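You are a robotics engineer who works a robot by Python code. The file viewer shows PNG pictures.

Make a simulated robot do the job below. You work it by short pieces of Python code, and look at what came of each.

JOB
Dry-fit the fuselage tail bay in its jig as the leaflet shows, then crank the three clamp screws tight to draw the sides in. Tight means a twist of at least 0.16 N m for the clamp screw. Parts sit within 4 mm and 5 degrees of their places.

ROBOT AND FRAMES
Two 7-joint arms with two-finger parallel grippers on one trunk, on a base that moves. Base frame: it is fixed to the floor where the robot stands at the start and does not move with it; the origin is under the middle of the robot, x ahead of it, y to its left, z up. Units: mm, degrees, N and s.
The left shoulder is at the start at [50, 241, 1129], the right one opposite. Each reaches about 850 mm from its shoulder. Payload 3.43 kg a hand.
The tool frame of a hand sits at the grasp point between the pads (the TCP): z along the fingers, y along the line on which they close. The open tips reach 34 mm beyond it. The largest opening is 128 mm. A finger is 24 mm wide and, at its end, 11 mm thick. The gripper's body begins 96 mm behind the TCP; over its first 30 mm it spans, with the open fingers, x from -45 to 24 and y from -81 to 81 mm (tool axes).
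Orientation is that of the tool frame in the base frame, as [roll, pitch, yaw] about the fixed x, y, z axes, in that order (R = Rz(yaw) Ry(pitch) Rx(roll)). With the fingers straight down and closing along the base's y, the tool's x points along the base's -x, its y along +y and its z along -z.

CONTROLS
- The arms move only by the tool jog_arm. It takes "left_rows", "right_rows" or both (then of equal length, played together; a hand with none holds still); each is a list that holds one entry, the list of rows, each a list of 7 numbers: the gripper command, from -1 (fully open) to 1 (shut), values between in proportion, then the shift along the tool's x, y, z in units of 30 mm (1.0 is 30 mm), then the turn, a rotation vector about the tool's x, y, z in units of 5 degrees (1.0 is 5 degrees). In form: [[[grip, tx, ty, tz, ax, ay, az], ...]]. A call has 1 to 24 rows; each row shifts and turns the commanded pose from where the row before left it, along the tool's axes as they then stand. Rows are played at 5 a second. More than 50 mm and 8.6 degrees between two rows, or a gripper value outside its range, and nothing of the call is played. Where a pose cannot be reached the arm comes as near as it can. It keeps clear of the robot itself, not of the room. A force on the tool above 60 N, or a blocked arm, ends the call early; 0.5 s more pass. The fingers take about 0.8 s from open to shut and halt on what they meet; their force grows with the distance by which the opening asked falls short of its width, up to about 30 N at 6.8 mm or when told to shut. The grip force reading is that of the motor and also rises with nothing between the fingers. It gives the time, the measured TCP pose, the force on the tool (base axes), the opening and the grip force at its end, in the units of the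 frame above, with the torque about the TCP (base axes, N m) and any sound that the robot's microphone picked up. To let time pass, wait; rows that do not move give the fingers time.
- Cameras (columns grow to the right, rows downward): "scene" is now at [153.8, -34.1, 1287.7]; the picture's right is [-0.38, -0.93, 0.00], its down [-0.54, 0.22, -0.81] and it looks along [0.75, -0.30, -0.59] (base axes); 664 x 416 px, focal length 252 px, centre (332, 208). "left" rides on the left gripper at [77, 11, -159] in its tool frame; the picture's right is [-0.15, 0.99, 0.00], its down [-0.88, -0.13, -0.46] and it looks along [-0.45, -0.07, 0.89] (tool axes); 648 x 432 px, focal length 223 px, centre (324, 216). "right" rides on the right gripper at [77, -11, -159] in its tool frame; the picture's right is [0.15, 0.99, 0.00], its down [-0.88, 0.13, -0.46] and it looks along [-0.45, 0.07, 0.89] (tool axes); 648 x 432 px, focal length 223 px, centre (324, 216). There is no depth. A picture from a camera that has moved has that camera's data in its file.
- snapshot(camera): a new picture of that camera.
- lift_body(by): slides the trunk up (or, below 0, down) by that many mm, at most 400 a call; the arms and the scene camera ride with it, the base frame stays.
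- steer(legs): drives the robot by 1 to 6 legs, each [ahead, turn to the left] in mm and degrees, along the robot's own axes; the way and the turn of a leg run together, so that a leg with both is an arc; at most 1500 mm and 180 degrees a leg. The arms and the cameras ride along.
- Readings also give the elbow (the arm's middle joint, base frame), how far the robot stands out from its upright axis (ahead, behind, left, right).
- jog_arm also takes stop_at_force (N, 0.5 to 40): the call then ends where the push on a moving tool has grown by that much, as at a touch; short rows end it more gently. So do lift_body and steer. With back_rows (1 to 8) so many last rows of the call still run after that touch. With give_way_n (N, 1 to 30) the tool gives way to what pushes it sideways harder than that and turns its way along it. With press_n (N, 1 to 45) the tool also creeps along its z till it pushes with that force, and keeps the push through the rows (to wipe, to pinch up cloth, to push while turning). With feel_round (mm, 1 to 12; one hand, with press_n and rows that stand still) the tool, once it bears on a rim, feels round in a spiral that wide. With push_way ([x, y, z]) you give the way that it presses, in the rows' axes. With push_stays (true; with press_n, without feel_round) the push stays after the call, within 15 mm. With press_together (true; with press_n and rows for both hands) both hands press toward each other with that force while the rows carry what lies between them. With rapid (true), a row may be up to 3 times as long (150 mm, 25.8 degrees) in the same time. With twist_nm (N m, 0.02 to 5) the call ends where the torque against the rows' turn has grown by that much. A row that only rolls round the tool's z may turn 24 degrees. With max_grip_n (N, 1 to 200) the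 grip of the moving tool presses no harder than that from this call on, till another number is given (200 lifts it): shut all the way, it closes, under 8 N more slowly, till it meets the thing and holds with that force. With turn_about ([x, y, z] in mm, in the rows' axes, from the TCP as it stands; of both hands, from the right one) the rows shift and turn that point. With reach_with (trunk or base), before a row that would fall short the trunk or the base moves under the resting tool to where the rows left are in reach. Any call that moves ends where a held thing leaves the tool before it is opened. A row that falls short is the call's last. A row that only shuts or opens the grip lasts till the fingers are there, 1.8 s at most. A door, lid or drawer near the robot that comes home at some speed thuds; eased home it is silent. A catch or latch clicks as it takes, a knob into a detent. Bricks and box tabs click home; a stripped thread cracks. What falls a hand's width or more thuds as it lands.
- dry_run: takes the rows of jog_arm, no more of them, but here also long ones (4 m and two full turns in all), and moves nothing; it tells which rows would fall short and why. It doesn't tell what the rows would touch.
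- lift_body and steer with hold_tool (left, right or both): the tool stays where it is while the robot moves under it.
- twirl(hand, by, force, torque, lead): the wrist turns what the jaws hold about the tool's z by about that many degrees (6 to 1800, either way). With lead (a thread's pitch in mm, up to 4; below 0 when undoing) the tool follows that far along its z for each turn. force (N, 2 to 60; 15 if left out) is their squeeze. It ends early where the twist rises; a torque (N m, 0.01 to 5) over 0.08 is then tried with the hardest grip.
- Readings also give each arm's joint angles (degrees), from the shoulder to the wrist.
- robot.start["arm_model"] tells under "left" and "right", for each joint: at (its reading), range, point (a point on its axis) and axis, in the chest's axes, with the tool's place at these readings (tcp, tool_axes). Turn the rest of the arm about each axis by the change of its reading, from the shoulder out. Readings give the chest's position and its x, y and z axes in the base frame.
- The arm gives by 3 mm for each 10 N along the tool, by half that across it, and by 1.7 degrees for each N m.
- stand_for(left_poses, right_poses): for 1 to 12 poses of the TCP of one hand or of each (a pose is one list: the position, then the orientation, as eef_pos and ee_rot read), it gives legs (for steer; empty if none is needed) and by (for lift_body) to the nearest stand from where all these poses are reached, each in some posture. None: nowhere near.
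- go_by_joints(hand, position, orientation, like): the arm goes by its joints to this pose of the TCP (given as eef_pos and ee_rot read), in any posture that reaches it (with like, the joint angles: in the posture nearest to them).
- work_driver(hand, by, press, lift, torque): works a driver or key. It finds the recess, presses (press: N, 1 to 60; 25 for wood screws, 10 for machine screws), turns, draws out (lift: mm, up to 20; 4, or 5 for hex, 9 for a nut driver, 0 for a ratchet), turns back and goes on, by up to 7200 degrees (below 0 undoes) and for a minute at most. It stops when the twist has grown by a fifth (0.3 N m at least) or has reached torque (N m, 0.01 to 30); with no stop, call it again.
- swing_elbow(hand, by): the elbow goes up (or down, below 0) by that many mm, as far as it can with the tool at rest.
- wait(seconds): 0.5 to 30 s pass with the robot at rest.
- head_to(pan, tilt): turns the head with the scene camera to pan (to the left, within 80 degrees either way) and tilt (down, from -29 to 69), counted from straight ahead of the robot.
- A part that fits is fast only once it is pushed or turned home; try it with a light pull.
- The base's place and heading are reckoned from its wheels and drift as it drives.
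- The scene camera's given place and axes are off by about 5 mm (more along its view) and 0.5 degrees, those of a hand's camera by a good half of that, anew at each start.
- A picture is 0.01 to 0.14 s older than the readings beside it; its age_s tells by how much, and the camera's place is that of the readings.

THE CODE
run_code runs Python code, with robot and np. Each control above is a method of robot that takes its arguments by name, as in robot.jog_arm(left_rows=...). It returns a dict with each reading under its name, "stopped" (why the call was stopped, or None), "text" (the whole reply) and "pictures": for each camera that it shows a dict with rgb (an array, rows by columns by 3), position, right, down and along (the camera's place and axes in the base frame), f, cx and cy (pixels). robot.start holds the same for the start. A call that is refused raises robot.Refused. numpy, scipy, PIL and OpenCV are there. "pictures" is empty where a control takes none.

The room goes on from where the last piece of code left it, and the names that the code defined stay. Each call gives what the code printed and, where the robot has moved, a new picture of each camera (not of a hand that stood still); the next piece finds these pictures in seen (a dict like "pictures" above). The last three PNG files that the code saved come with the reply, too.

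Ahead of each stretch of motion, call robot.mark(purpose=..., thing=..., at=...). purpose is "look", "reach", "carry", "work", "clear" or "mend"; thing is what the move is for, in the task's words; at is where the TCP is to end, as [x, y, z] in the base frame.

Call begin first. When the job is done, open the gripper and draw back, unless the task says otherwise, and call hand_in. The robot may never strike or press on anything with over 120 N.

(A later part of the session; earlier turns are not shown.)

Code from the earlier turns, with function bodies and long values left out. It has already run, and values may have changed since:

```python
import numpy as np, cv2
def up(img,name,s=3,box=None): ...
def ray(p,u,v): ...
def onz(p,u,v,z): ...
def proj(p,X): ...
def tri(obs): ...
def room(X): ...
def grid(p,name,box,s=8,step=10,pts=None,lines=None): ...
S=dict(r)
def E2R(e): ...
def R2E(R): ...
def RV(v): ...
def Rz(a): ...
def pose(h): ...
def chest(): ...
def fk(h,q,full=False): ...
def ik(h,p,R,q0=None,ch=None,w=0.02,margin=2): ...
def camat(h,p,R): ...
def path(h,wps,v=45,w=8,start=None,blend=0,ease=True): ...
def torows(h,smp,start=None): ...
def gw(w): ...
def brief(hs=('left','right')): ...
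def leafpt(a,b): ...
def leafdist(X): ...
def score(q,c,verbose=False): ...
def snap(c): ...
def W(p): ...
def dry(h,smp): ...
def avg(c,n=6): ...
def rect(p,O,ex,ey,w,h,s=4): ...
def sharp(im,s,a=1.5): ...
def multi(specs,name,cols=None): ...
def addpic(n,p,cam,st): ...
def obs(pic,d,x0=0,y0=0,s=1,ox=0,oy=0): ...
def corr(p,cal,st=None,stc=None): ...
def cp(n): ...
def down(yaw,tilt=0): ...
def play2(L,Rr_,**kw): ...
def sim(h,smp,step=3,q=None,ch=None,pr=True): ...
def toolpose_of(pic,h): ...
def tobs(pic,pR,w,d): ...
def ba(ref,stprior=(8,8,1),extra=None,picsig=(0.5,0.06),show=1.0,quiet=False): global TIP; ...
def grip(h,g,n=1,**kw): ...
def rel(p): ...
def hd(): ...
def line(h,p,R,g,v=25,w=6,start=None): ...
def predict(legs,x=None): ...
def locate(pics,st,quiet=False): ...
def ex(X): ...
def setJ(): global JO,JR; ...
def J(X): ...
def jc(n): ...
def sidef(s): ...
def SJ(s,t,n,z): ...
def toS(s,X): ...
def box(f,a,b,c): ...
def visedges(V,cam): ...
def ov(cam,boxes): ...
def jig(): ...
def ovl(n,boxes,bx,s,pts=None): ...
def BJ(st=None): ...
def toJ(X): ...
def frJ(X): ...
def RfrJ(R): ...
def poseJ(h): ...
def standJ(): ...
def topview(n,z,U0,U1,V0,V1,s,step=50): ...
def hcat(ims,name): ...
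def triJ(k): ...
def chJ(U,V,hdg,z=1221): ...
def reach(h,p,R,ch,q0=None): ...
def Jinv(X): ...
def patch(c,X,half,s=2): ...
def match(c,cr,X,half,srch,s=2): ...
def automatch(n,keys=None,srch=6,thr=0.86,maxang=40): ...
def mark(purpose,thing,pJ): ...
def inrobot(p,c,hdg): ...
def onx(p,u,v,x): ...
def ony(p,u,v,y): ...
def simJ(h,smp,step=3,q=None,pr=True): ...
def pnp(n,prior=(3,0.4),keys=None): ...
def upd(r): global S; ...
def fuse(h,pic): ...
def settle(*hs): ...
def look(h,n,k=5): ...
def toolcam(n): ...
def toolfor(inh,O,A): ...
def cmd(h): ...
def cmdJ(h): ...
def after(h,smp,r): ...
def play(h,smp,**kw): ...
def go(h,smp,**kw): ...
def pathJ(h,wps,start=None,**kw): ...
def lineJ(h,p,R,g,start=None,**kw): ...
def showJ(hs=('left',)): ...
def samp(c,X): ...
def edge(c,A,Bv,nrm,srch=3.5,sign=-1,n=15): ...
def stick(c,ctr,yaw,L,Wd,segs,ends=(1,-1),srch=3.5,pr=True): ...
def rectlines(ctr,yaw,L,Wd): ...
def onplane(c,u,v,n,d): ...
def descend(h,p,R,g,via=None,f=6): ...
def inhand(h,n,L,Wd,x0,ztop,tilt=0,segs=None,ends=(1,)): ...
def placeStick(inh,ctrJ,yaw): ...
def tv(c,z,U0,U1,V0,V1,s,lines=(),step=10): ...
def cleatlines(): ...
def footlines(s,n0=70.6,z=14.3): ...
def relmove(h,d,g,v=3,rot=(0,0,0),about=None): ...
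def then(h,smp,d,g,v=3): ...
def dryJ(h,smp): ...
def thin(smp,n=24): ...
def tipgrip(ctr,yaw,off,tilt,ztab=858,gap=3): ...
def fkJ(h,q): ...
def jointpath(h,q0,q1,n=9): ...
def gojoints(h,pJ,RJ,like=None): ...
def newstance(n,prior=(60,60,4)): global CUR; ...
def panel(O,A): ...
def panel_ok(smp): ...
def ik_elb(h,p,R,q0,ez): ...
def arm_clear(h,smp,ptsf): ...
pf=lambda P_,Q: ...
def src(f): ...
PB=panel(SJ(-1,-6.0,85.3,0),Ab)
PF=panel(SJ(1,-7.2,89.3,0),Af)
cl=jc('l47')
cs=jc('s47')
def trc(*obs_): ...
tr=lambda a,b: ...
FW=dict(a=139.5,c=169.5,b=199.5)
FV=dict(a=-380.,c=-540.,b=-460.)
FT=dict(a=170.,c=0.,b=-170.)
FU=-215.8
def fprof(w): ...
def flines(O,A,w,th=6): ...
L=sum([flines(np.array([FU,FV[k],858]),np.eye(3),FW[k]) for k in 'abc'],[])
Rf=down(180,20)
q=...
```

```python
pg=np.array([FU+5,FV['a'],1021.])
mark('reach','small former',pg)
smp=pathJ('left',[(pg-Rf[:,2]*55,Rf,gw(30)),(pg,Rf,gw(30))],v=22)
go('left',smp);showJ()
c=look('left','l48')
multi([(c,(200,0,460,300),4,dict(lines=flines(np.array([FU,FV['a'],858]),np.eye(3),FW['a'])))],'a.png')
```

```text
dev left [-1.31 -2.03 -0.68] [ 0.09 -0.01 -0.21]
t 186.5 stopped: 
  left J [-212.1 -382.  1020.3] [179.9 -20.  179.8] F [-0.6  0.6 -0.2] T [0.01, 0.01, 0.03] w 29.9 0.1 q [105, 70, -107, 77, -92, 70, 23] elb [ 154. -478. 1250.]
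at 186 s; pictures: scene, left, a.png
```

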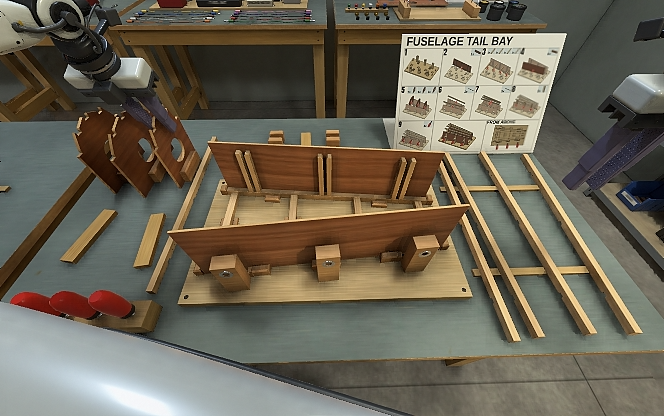

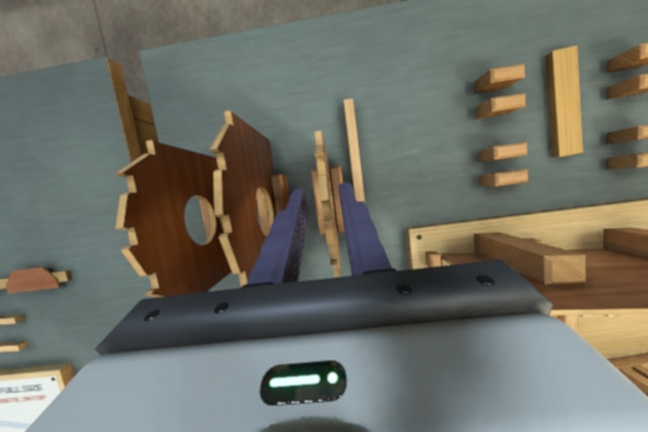

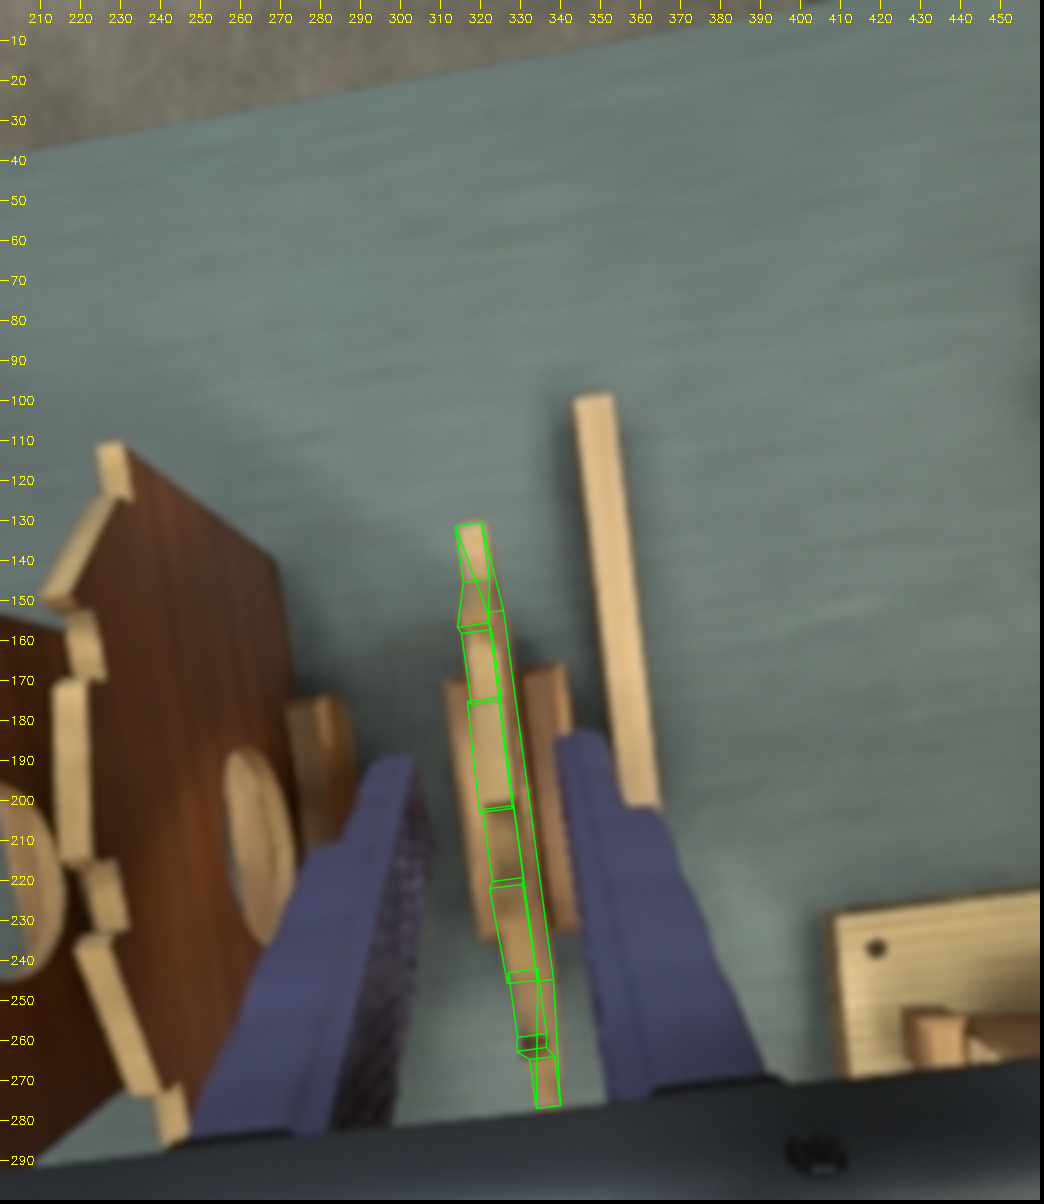

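```python
p,R=poseJ('left');pc,Rc=cmdJ('left')
smp=relmove('left',[0,1.6,0],1,v=3)
smp=smp+[smp[-1]]*3
go('left',smp);showJ()
c=look('left','l49');p,R=poseJ('left')
inF=(R.T@(np.array([FU,p[1],858])-p),R.T@np.eye(3));print(inF)
multi([(c,(270,100,390,300),6,dict(lines=flines(p+R@inF[0],R@inF[1],FW['a'])))],'a.png')
```

```text
dev left [-1.42 -1.4  -0.59] [ 0.16 -0.03 -0.16]
t 187.3 stopped: 
  left J [-212.7 -380.5 1020.2] [179.8 -20.  179.8] F [0.4 0.4 0.3] T [0.08, -0.01, 0.05] w 5.3 30.2 q [105, 70, -107, 77, -92, 70, 23] elb [ 156. -474. 1252.]
(array([-52.4,  -0.6, 153.5]), array([[-0.9,  0. ,  0.3],
       [ 0. ,  1. ,  0. ],
       [-0.3,  0. , -0.9]]))
at 187 s; pictures: scene, left, a.png
```

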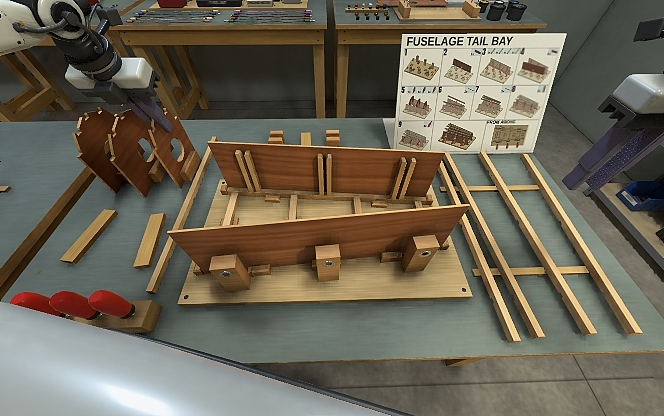

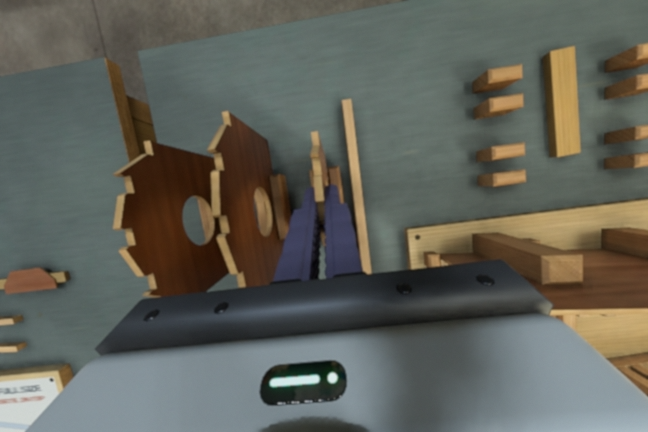

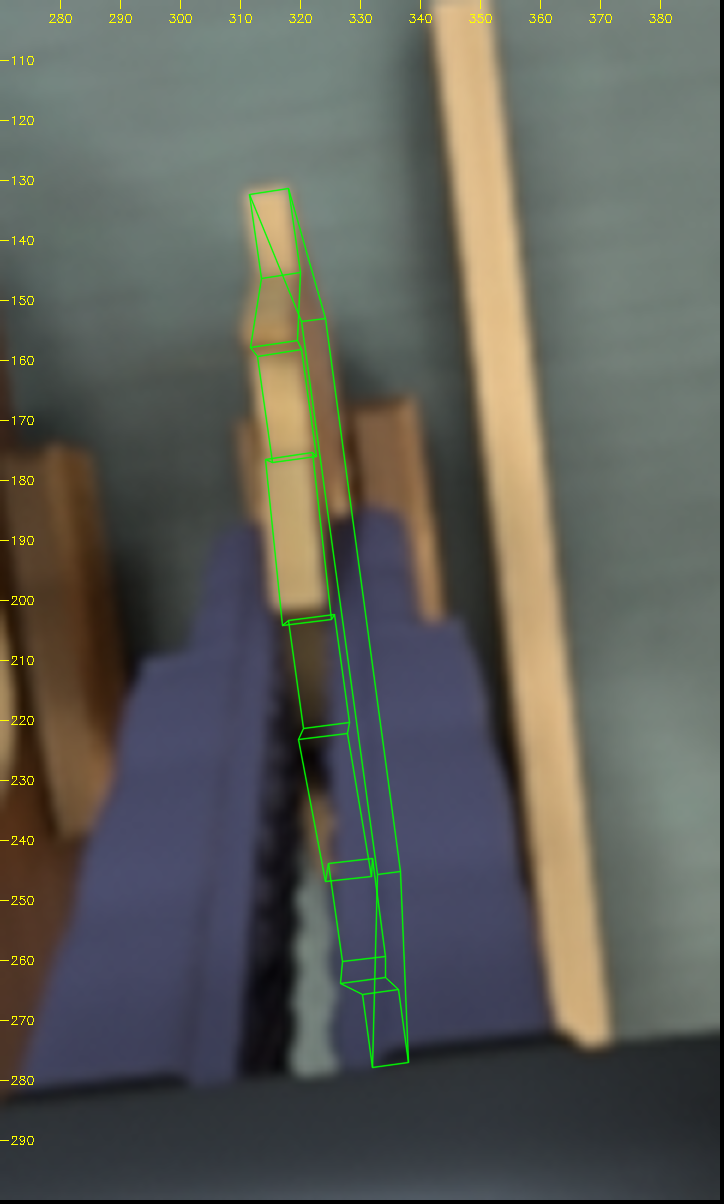

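```python
def squareF(inF):
    o,A=inF;o=o.copy();o[1]=0
    x=A[:,0].copy();x[1]=0;x/=np.linalg.norm(x);y=np.array([0,np.sign(A[1,1]),0.]);return o,np.array([x,y,np.cross(x,y)]).T
inF=squareF(inF);inF=(inF[0]-inF[1][:,0]*0.5,inF[1])
p,R=cmdJ('left')
ph,Rh=toolfor(inF,np.array([-9,170.5,1026+12.]),np.eye(3))
pe,_=toolfor(inF,np.array([-9,170.5,892.]),np.eye(3))
mark('carry','small former',pe)
smp=lineJ('left',p+[0,0,16],R,1,v=9);st=(toJ(smp[-1][0]),BJ()[0]@smp[-1][1])
smp+=pathJ('left',[(p+[0,0,85],R,1),(np.array([-205,-330,1218.]),Rh,1),(np.array([-20,110,1222.]),Rh,1),(ph,Rh,1)],v=44,start=st,blend=1.2)
print(len(smp));o=simJ('left',smp,step=3)
go('left',smp);showJ()
c=look('left','l50');cs=look('scene','s50');cr=look('right','r50');p,R=poseJ('left');O=p+R@inF[0];A_=R@inF[1];print(O)
FL=flines(O,A_,FW['a'])
multi([(c,(230,90,430,290),7,dict(lines=FL+ov(c,PB+PF)))],'a.png')
multi([(cs,(330,40,520,260),6,dict(lines=FL+ov(cs,PB+PF)))],'b.png')
```

```text
20
0 [ 106   70 -107   77  -92   71   23] 0.0 tcp [-212. -380. 1029.] elb [ 155. -474. 1251.]
3 [ 113   67 -104   74  -91   81   22] 0.0 tcp [-211. -374. 1102.] elb [ 151. -467. 1271.]
6 [ 123   59 -101   72  -89   94   27] 0.0 tcp [-199. -319. 1207.] elb [ 134. -437. 1315.]
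9 [124  52 -99  85 -86  96  47] 0.0 tcp [-153. -206. 1219.] elb [ 120. -411. 1335.]
12 [124  39 -97  91 -82  96  66] 0.0 tcp [-103.  -86. 1220.] elb [  97. -350. 1362.]
15 [124  21 -95  86 -79  96  79] 0.0 tcp [ -52.   33. 1221.] elb [  86. -256. 1386.]
18 [122   0 -95  71 -78  95  85] 0.0 tcp [ -10.  153. 1207.] elb [ 102. -144. 1387.]
19 [122  -3 -95  68 -78  94  86] 0.0 tcp [  -5.  170. 1200.] elb [ 106. -126. 1383.]
 dev left [ 1.42 -0.28 -0.27] [-0.01  0.19 -0.1 ]
t 191.8 stopped: 
  left J [  -4.   170.2 1199.9] [-180.   -20.1  179.9] F [ 0.  0. -1.] T [-0.0, 0.01, 0.01] w 5.3 30.4 q [122, -3, -96, 70, -77, 94, 86] elb [ 106. -131. 1386.]
[  -8.1  170.2 1037.7]
at 192 s; pictures: scene, left, a.png, b.png
```

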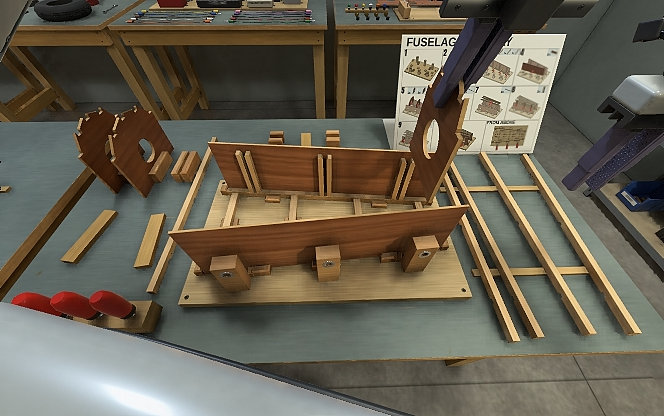

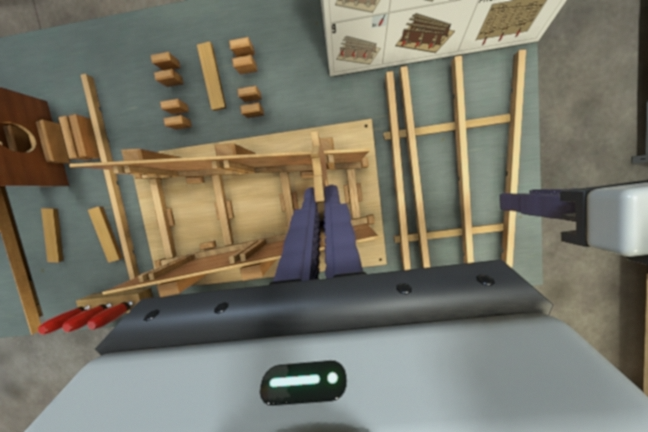

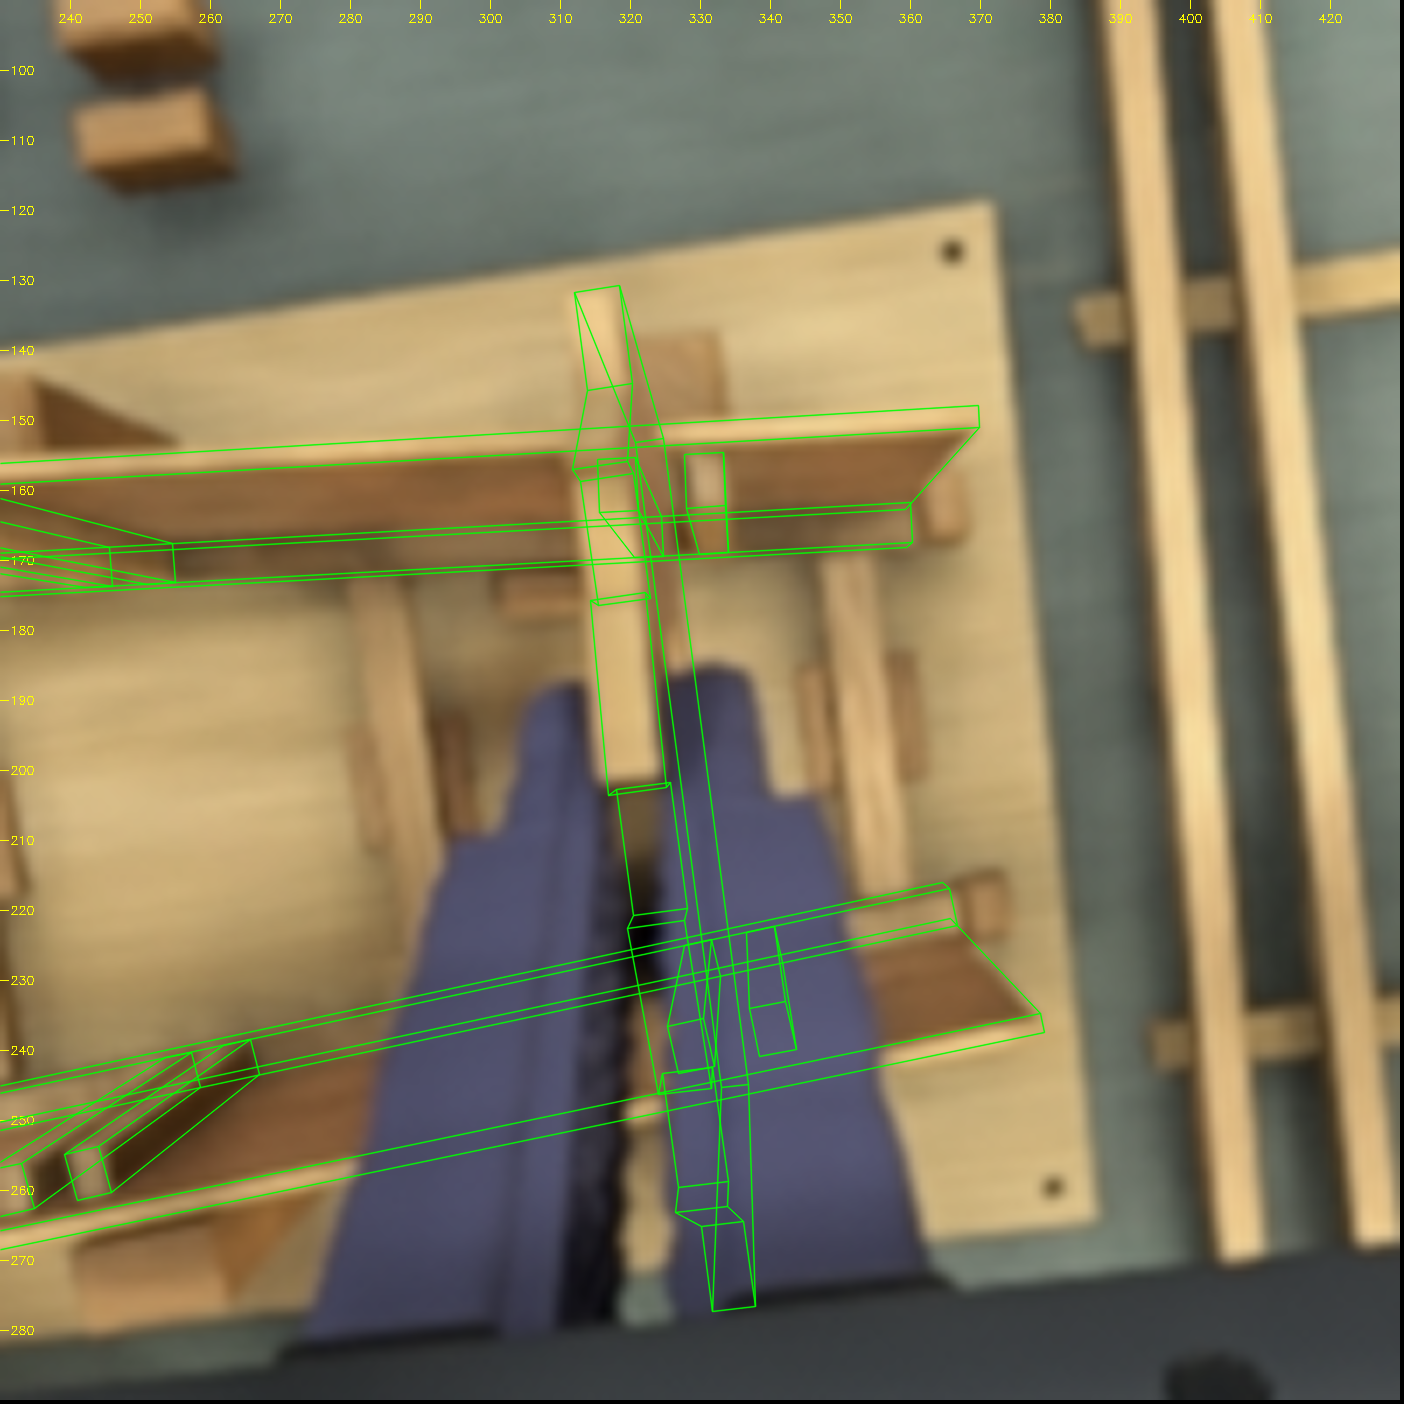

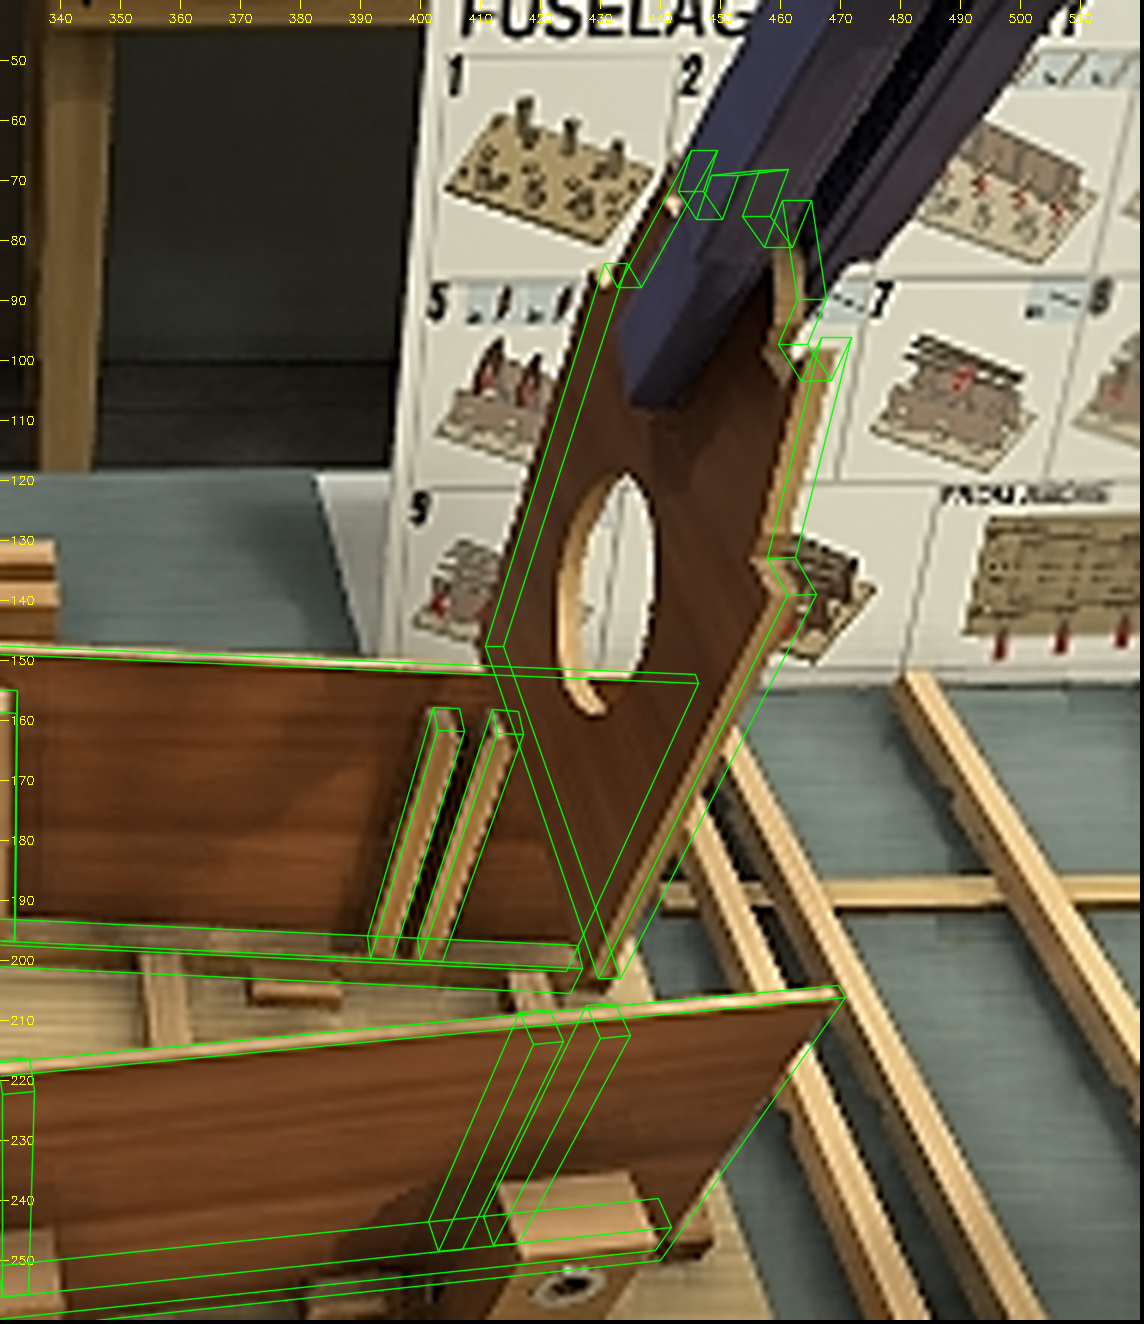

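```python
smp=relmove('left',[0.7,0.8,-5],1,v=5)
smp=then('left',smp,[0,0,-30],1,v=4)
smp=then('left',smp,[0,0,-115],1,v=8)
print(len(smp))
go('left',smp,stop_at_force=6);showJ()
c=look('left','l51');cs=look('scene','s51');p,R=poseJ('left');O=p+R@inF[0];A_=R@inF[1];print(O)
FL=flines(O,A_,FW['a'])
multi([(c,(230,90,430,290),7,dict(lines=FL+ov(c,PB+PF)))],'a.png')
multi([(cs,(360,100,500,260),8)],'b.png')
```

```text
25
t 199.6 stopped: stopped in row 1 (left hand): the force on the tool changed 
  left J [  -3.7  170.1 1054.1] [-179.9  -20.1  179.9] F [-0.1 -0.3  0.5] T [0.01, 0.0, -0.02] w 5.3 29.9 q [110, -2, -105, 81, -87, 81, 97] elb [  76. -127. 1325.]
[ -7.7 170.  891.9]
at 200 s; pictures: scene, left, a.png, b.png
```

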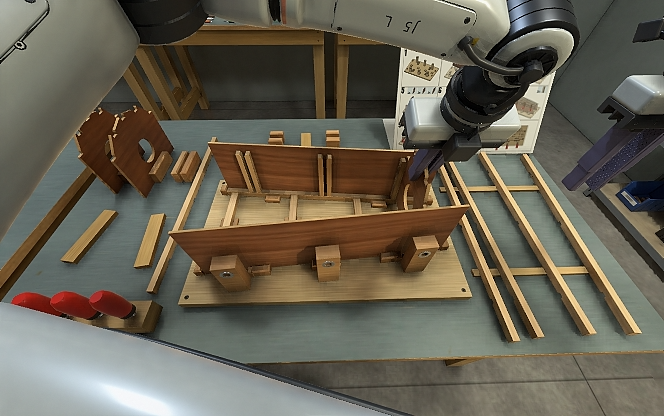

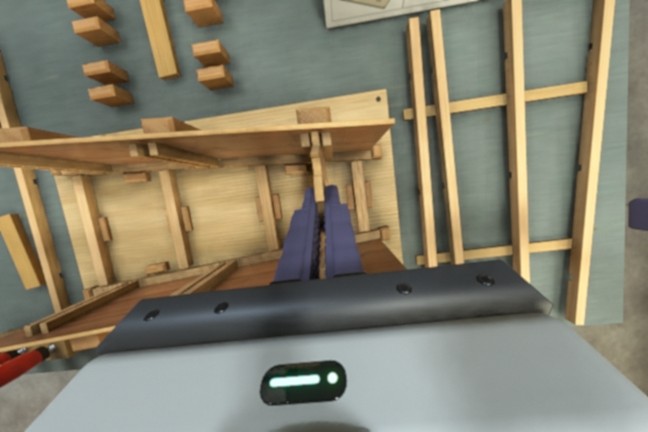

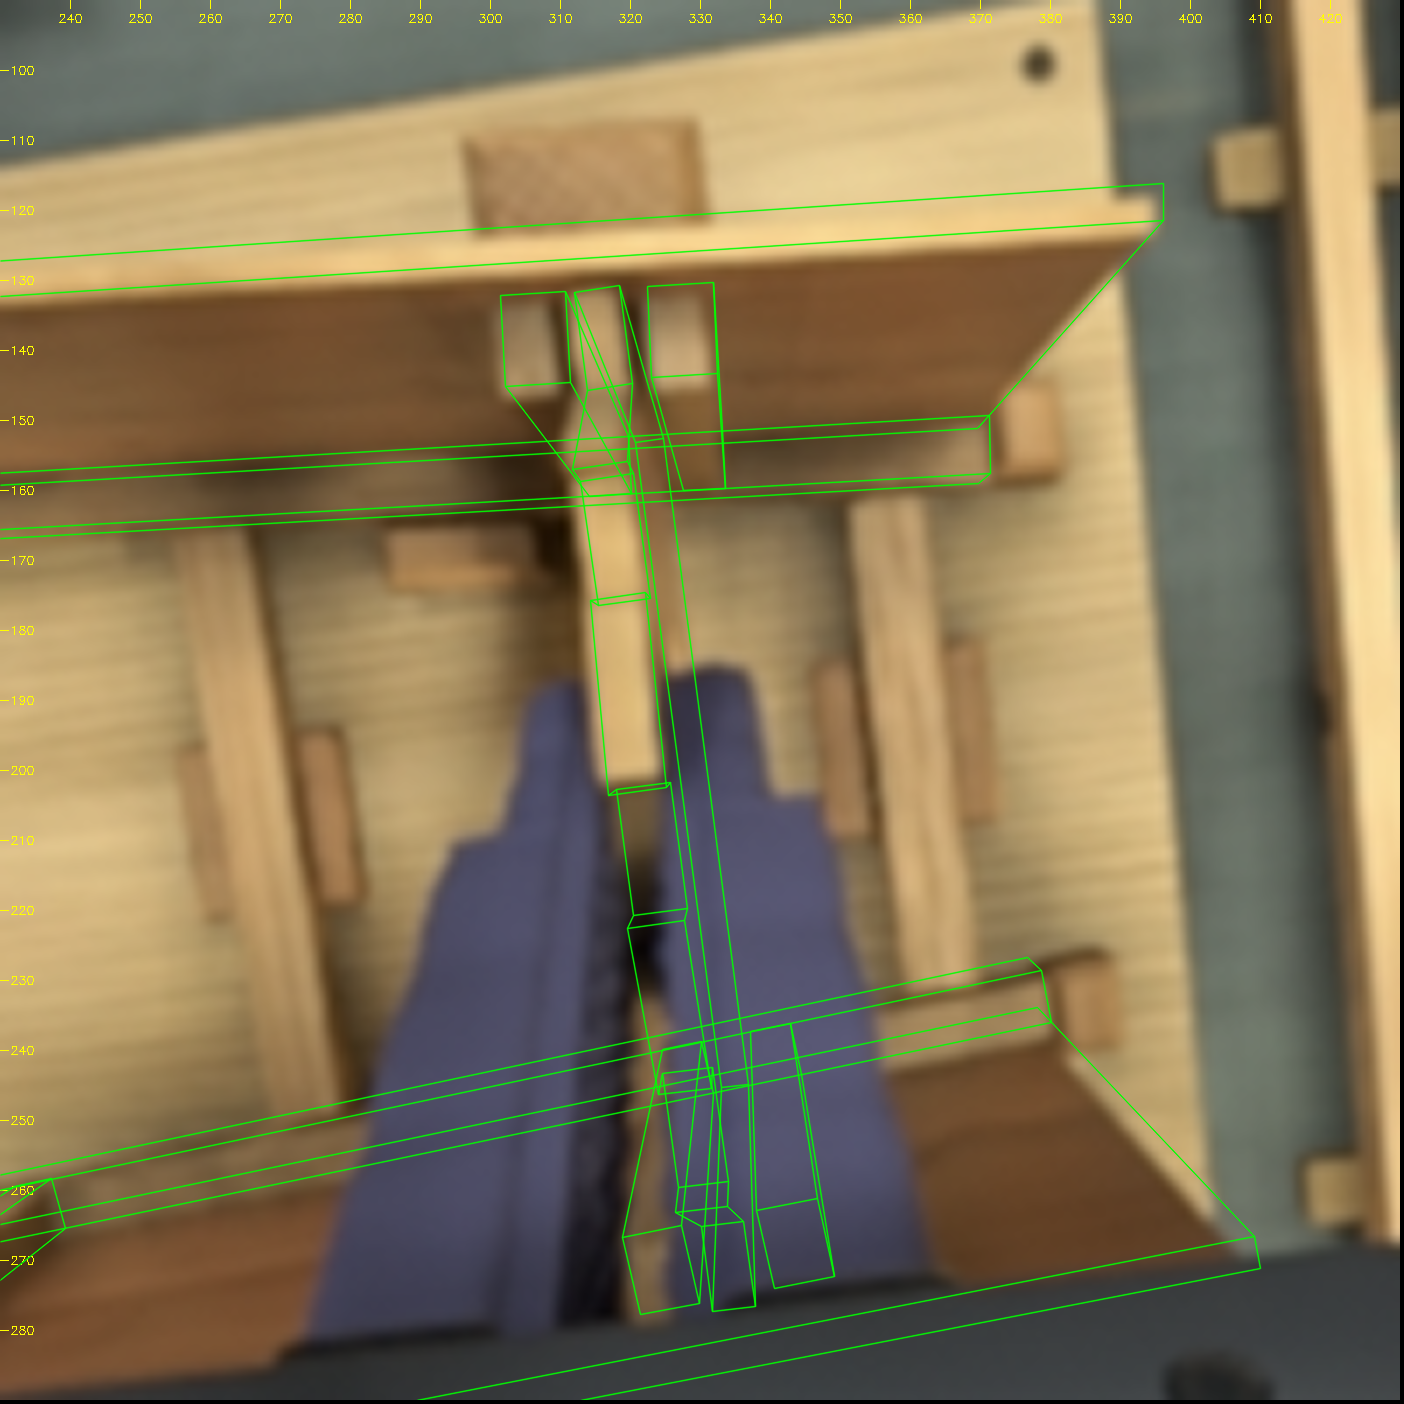

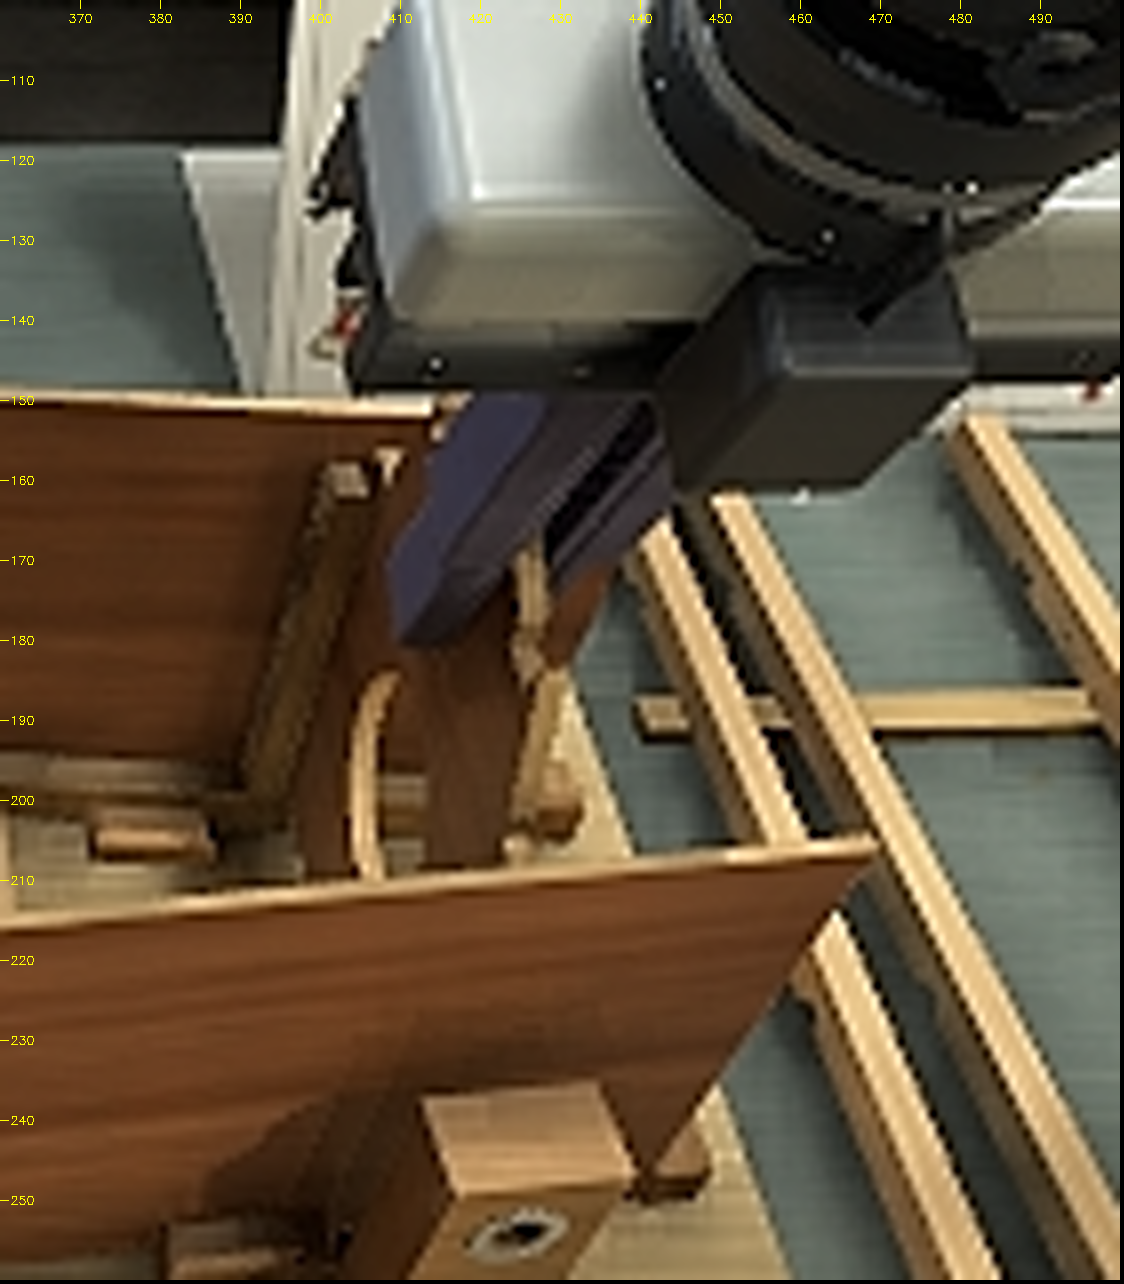

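```python
p,R=cmdJ('left')
mark('clear','small former',p+[15,0,70])
grip('left',gw(26))
pg=np.array([FU+5,FV['c'],1021.])
smp=lineJ('left',p-Rf[:,2]*30,Rf,gw(26),v=16);st=(toJ(smp[-1][0]),BJ()[0]@smp[-1][1])
smp+=pathJ('left',[(p+[18,0,85],Rf,gw(30)),(np.array([-60,-100,1150.]),Rf,gw(30))],v=45,start=st,ease=False)
st=(toJ(smp[-1][0]),BJ()[0]@smp[-1][1])
s2=pathJ('left',[(np.array([-185,-520,1135.]),Rf,gw(30)),(pg-Rf[:,2]*75,Rf,gw(30))],v=45,start=st,ease=False)
st=(toJ(s2[-1][0]),BJ()[0]@s2[-1][1])
s3=lineJ('left',pg,Rf,gw(30),v=20,start=st)
allp=smp+s2
print(len(allp));o=simJ('left',allp+s3,step=4)
mark('reach','middle former',pg)
if go('left',allp):
    showJ();c=look('left','l52')
    multi([(c,(200,0,460,300),4,dict(lines=flines(np.array([FU,FV['c'],858]),np.eye(3),FW['c'])+flines(np.array([FU,FV['b'],858]),np.eye(3),FW['b'])))],'a.png')
```

```text
21
0 [ 112   -2 -104   82  -86   82   98] 0.0 tcp [   1.  170. 1068.] elb [  77. -127. 1334.]
4 [119  11 -99  92 -81  88  94] 0.0 tcp [  -4.  103. 1142.] elb [  77. -197. 1372.]
8 [ 122   40 -102  109  -84   89   82] 0.0 tcp [ -49.  -59. 1148.] elb [  91. -354. 1353.]
12 [ 124   66 -104  108  -89   91   56] 0.0 tcp [ -98. -227. 1145.] elb [ 154. -465. 1300.]
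16 [ 124   78 -106   88  -92   90   24] 0.0 tcp [-148. -396. 1139.] elb [ 197. -502. 1265.]
20 [ 117   77 -108   58  -88   81   -4] 0.0 tcp [-185. -540. 1091.] elb [ 188. -498. 1258.]
24 [ 106   73 -110   51  -81   69   -7] 0.0 tcp [-211. -540. 1021.] elb [ 165. -485. 1246.]
 dev left [ 1.3   1.08 -3.53] [ 0.05  0.16 -0.18]
t 205.2 stopped: 
  left J [-183.8 -538.9 1087.9] [179.9 -20.2 179.8] F [-0.8 -0.3 -0.5] T [-0.0, 0.01, 0.03] w 29.6 0.1 q [117, 77, -108, 59, -88, 80, -4] elb [ 192. -498. 1258.]
at 205 s; pictures: scene, left, a.png
```

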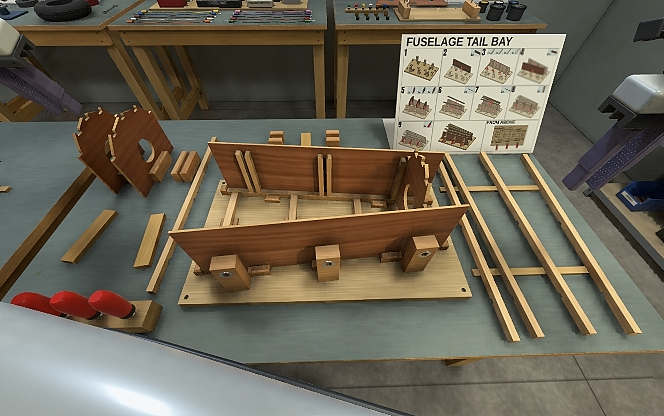

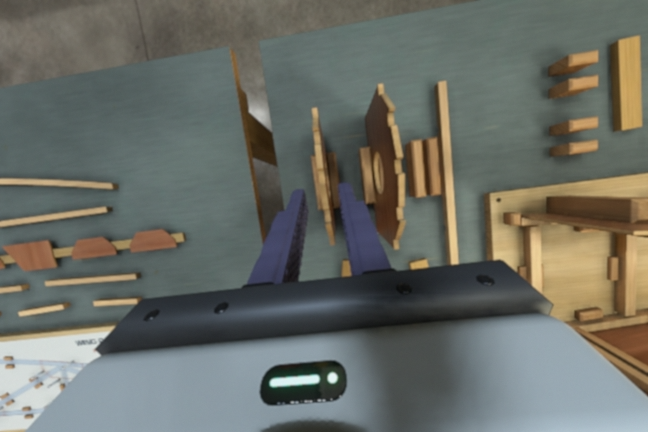

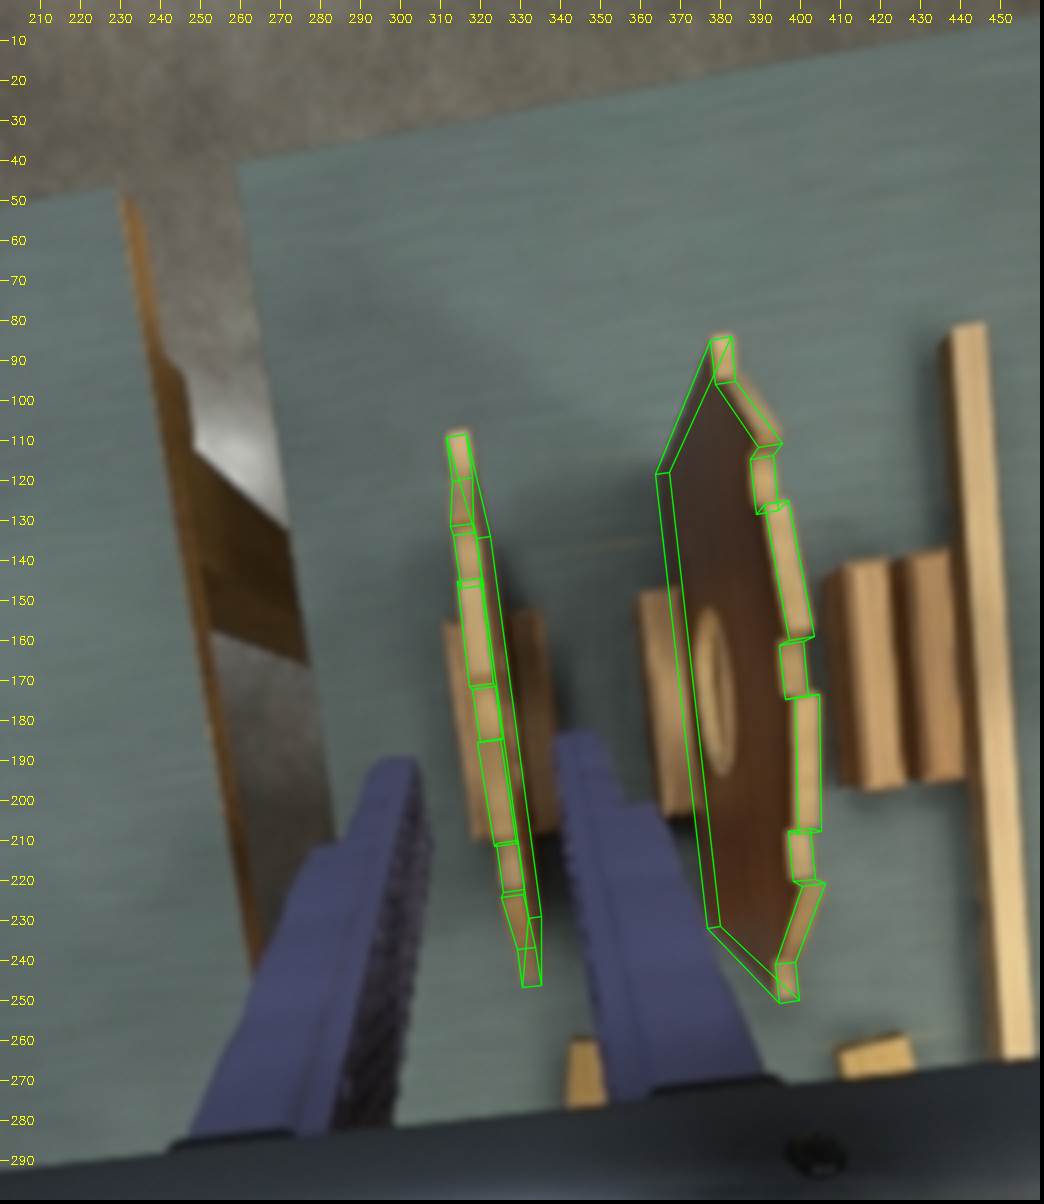

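```python
FU=-216.2
smp=lineJ('left',pg+[0,0,1.5],Rf,gw(30),v=18)
smp+=[(smp[-1][0],smp[-1][1],1)]*4
go('left',smp);showJ()
c=look('left','l53');p,R=poseJ('left')
inF=squareF((R.T@(np.array([FU,p[1],858])-p),R.T@np.eye(3)));print(inF[0])
multi([(c,(270,90,390,300),6,dict(lines=flines(p+R@inF[0],R@inF[1],FW['c'])))],'a.png')
```

```text
dev left [ 1.55  0.27 -0.18] [ 0.1  -0.02  0.02]
t 208.3 stopped: 
  left J [-209.2 -539.7 1022.3] [ 179.9  -20.  -179.9] F [ 0.  -0.2  0. ] T [0.07, -0.03, -0.01] w 5.6 30.4 q [106, 73, -110, 51, -81, 70, -8] elb [ 165. -485. 1247.]
[-49.6   0.  156.8]
at 208 s; pictures: scene, left, a.png
```

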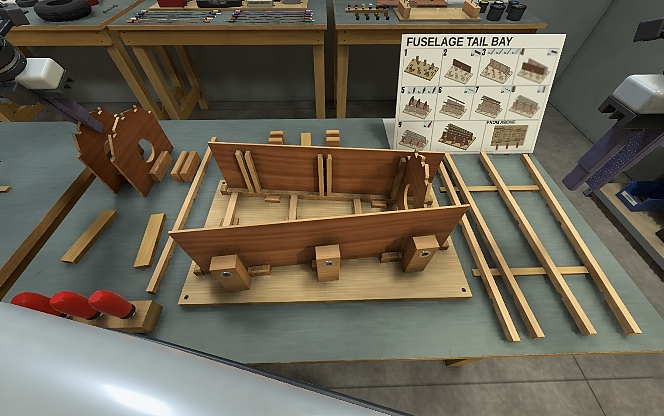

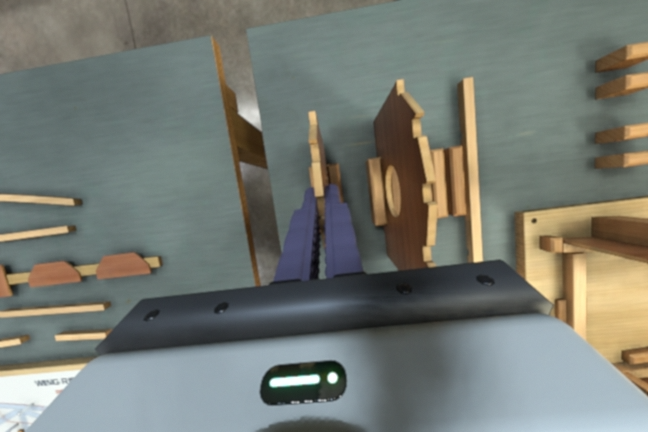

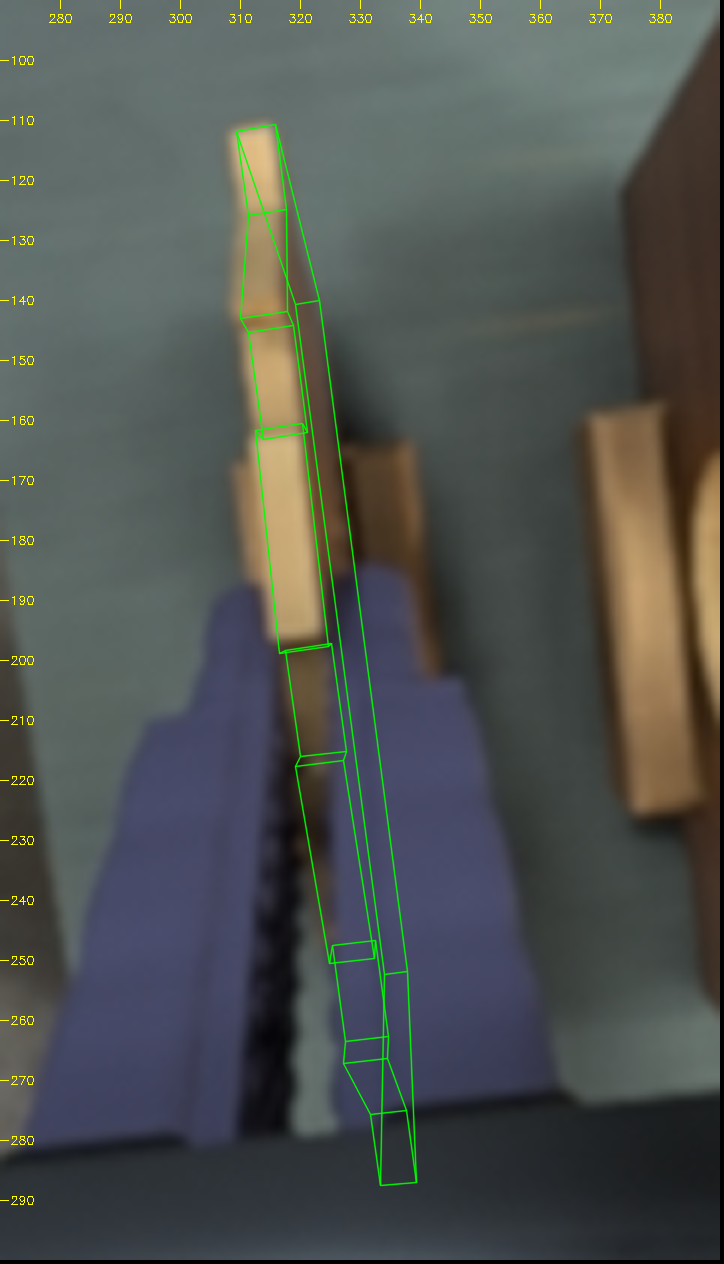

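```python
p,R=cmdJ('left')
ph,Rh=toolfor(inF,np.array([-7.8,0.5,1026+12.]),np.eye(3))
pe,_=toolfor(inF,np.array([-7.8,0.5,892.]),np.eye(3))
mark('carry','middle former',pe)
smp=lineJ('left',p+[0,0,16],R,1,v=9);st=(toJ(smp[-1][0]),BJ()[0]@smp[-1][1])
smp+=pathJ('left',[(p+[0,0,70],R,1),(np.array([-150,-535,1222.]),Rh,1),(np.array([-10,-60,1224.]),Rh,1),(ph,Rh,1)],v=44,start=st,blend=1.0)
print(len(smp));o=simJ('left',smp,step=2)
go('left',smp);showJ()
c=look('left','l54');cs=look('scene','s54');p,R=poseJ('left');O=p+R@inF[0];A_=R@inF[1];print(O)
FL=flines(O,A_,FW['c'])
multi([(c,(230,90,430,290),7,dict(lines=FL+ov(c,PB+PF)))],'a.png')
multi([(cs,(240,40,430,260),6,dict(lines=FL+ov(cs,PB+PF)))],'b.png')
```

```text
21
0 [ 106   73 -109   51  -81   70   -7] 0.0 tcp [-210. -540. 1030.] elb [ 166. -484. 1249.]
2 [ 110   72 -109   49  -83   75   -8] 0.0 tcp [-210. -540. 1062.] elb [ 164. -481. 1258.]
4 [ 122   73 -107   52  -89   87   -6] 0.0 tcp [-188. -538. 1141.] elb [ 177. -487. 1277.]
6 [ 132   74 -104   58  -94   98   -3] 0.0 tcp [-154. -526. 1208.] elb [ 191. -493. 1290.]
8 [ 134   77 -103   76  -93  103   12] 0.0 tcp [-128. -460. 1222.] elb [ 204. -502. 1283.]
10 [ 135   76 -102   91  -89  104   28] 0.0 tcp [-104. -379. 1223.] elb [ 202. -500. 1286.]
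12 [ 134   71 -101  101  -85  103   44] 0.0 tcp [ -80. -298. 1223.] elb [ 187. -487. 1303.]
14 [ 133   63 -100  108  -80  101   59] 0.0 tcp [ -56. -218. 1223.] elb [ 163. -459. 1330.]
16 [132  51 -99 109 -76  98  72] 0.0 tcp [ -33. -137. 1224.] elb [ 136. -412. 1363.]
18 [131  38 -98 107 -74  95  82] 0.0 tcp [ -11.  -57. 1219.] elb [ 113. -350. 1390.]
20 [129  28 -98 104 -75  92  88] 0.0 tcp [  -1.    1. 1202.] elb [ 100. -298. 1399.]
 dev left [-0.74 -0.11 -0.77] [-0.01 -0.05  0.11]
t 213.0 stopped: 
  left J [  -1.6    0.4 1201.6] [-180.   -19.9 -179.9] F [-0.4  0.2 -0.7] T [-0.01, -0.01, -0.01] w 5.6 30.2 q [129, 28, -99, 104, -75, 92, 88] elb [ 101. -299. 1403.]
[  -8.4    0.3 1037.2]
at 213 s; pictures: scene, left, a.png, b.png
```

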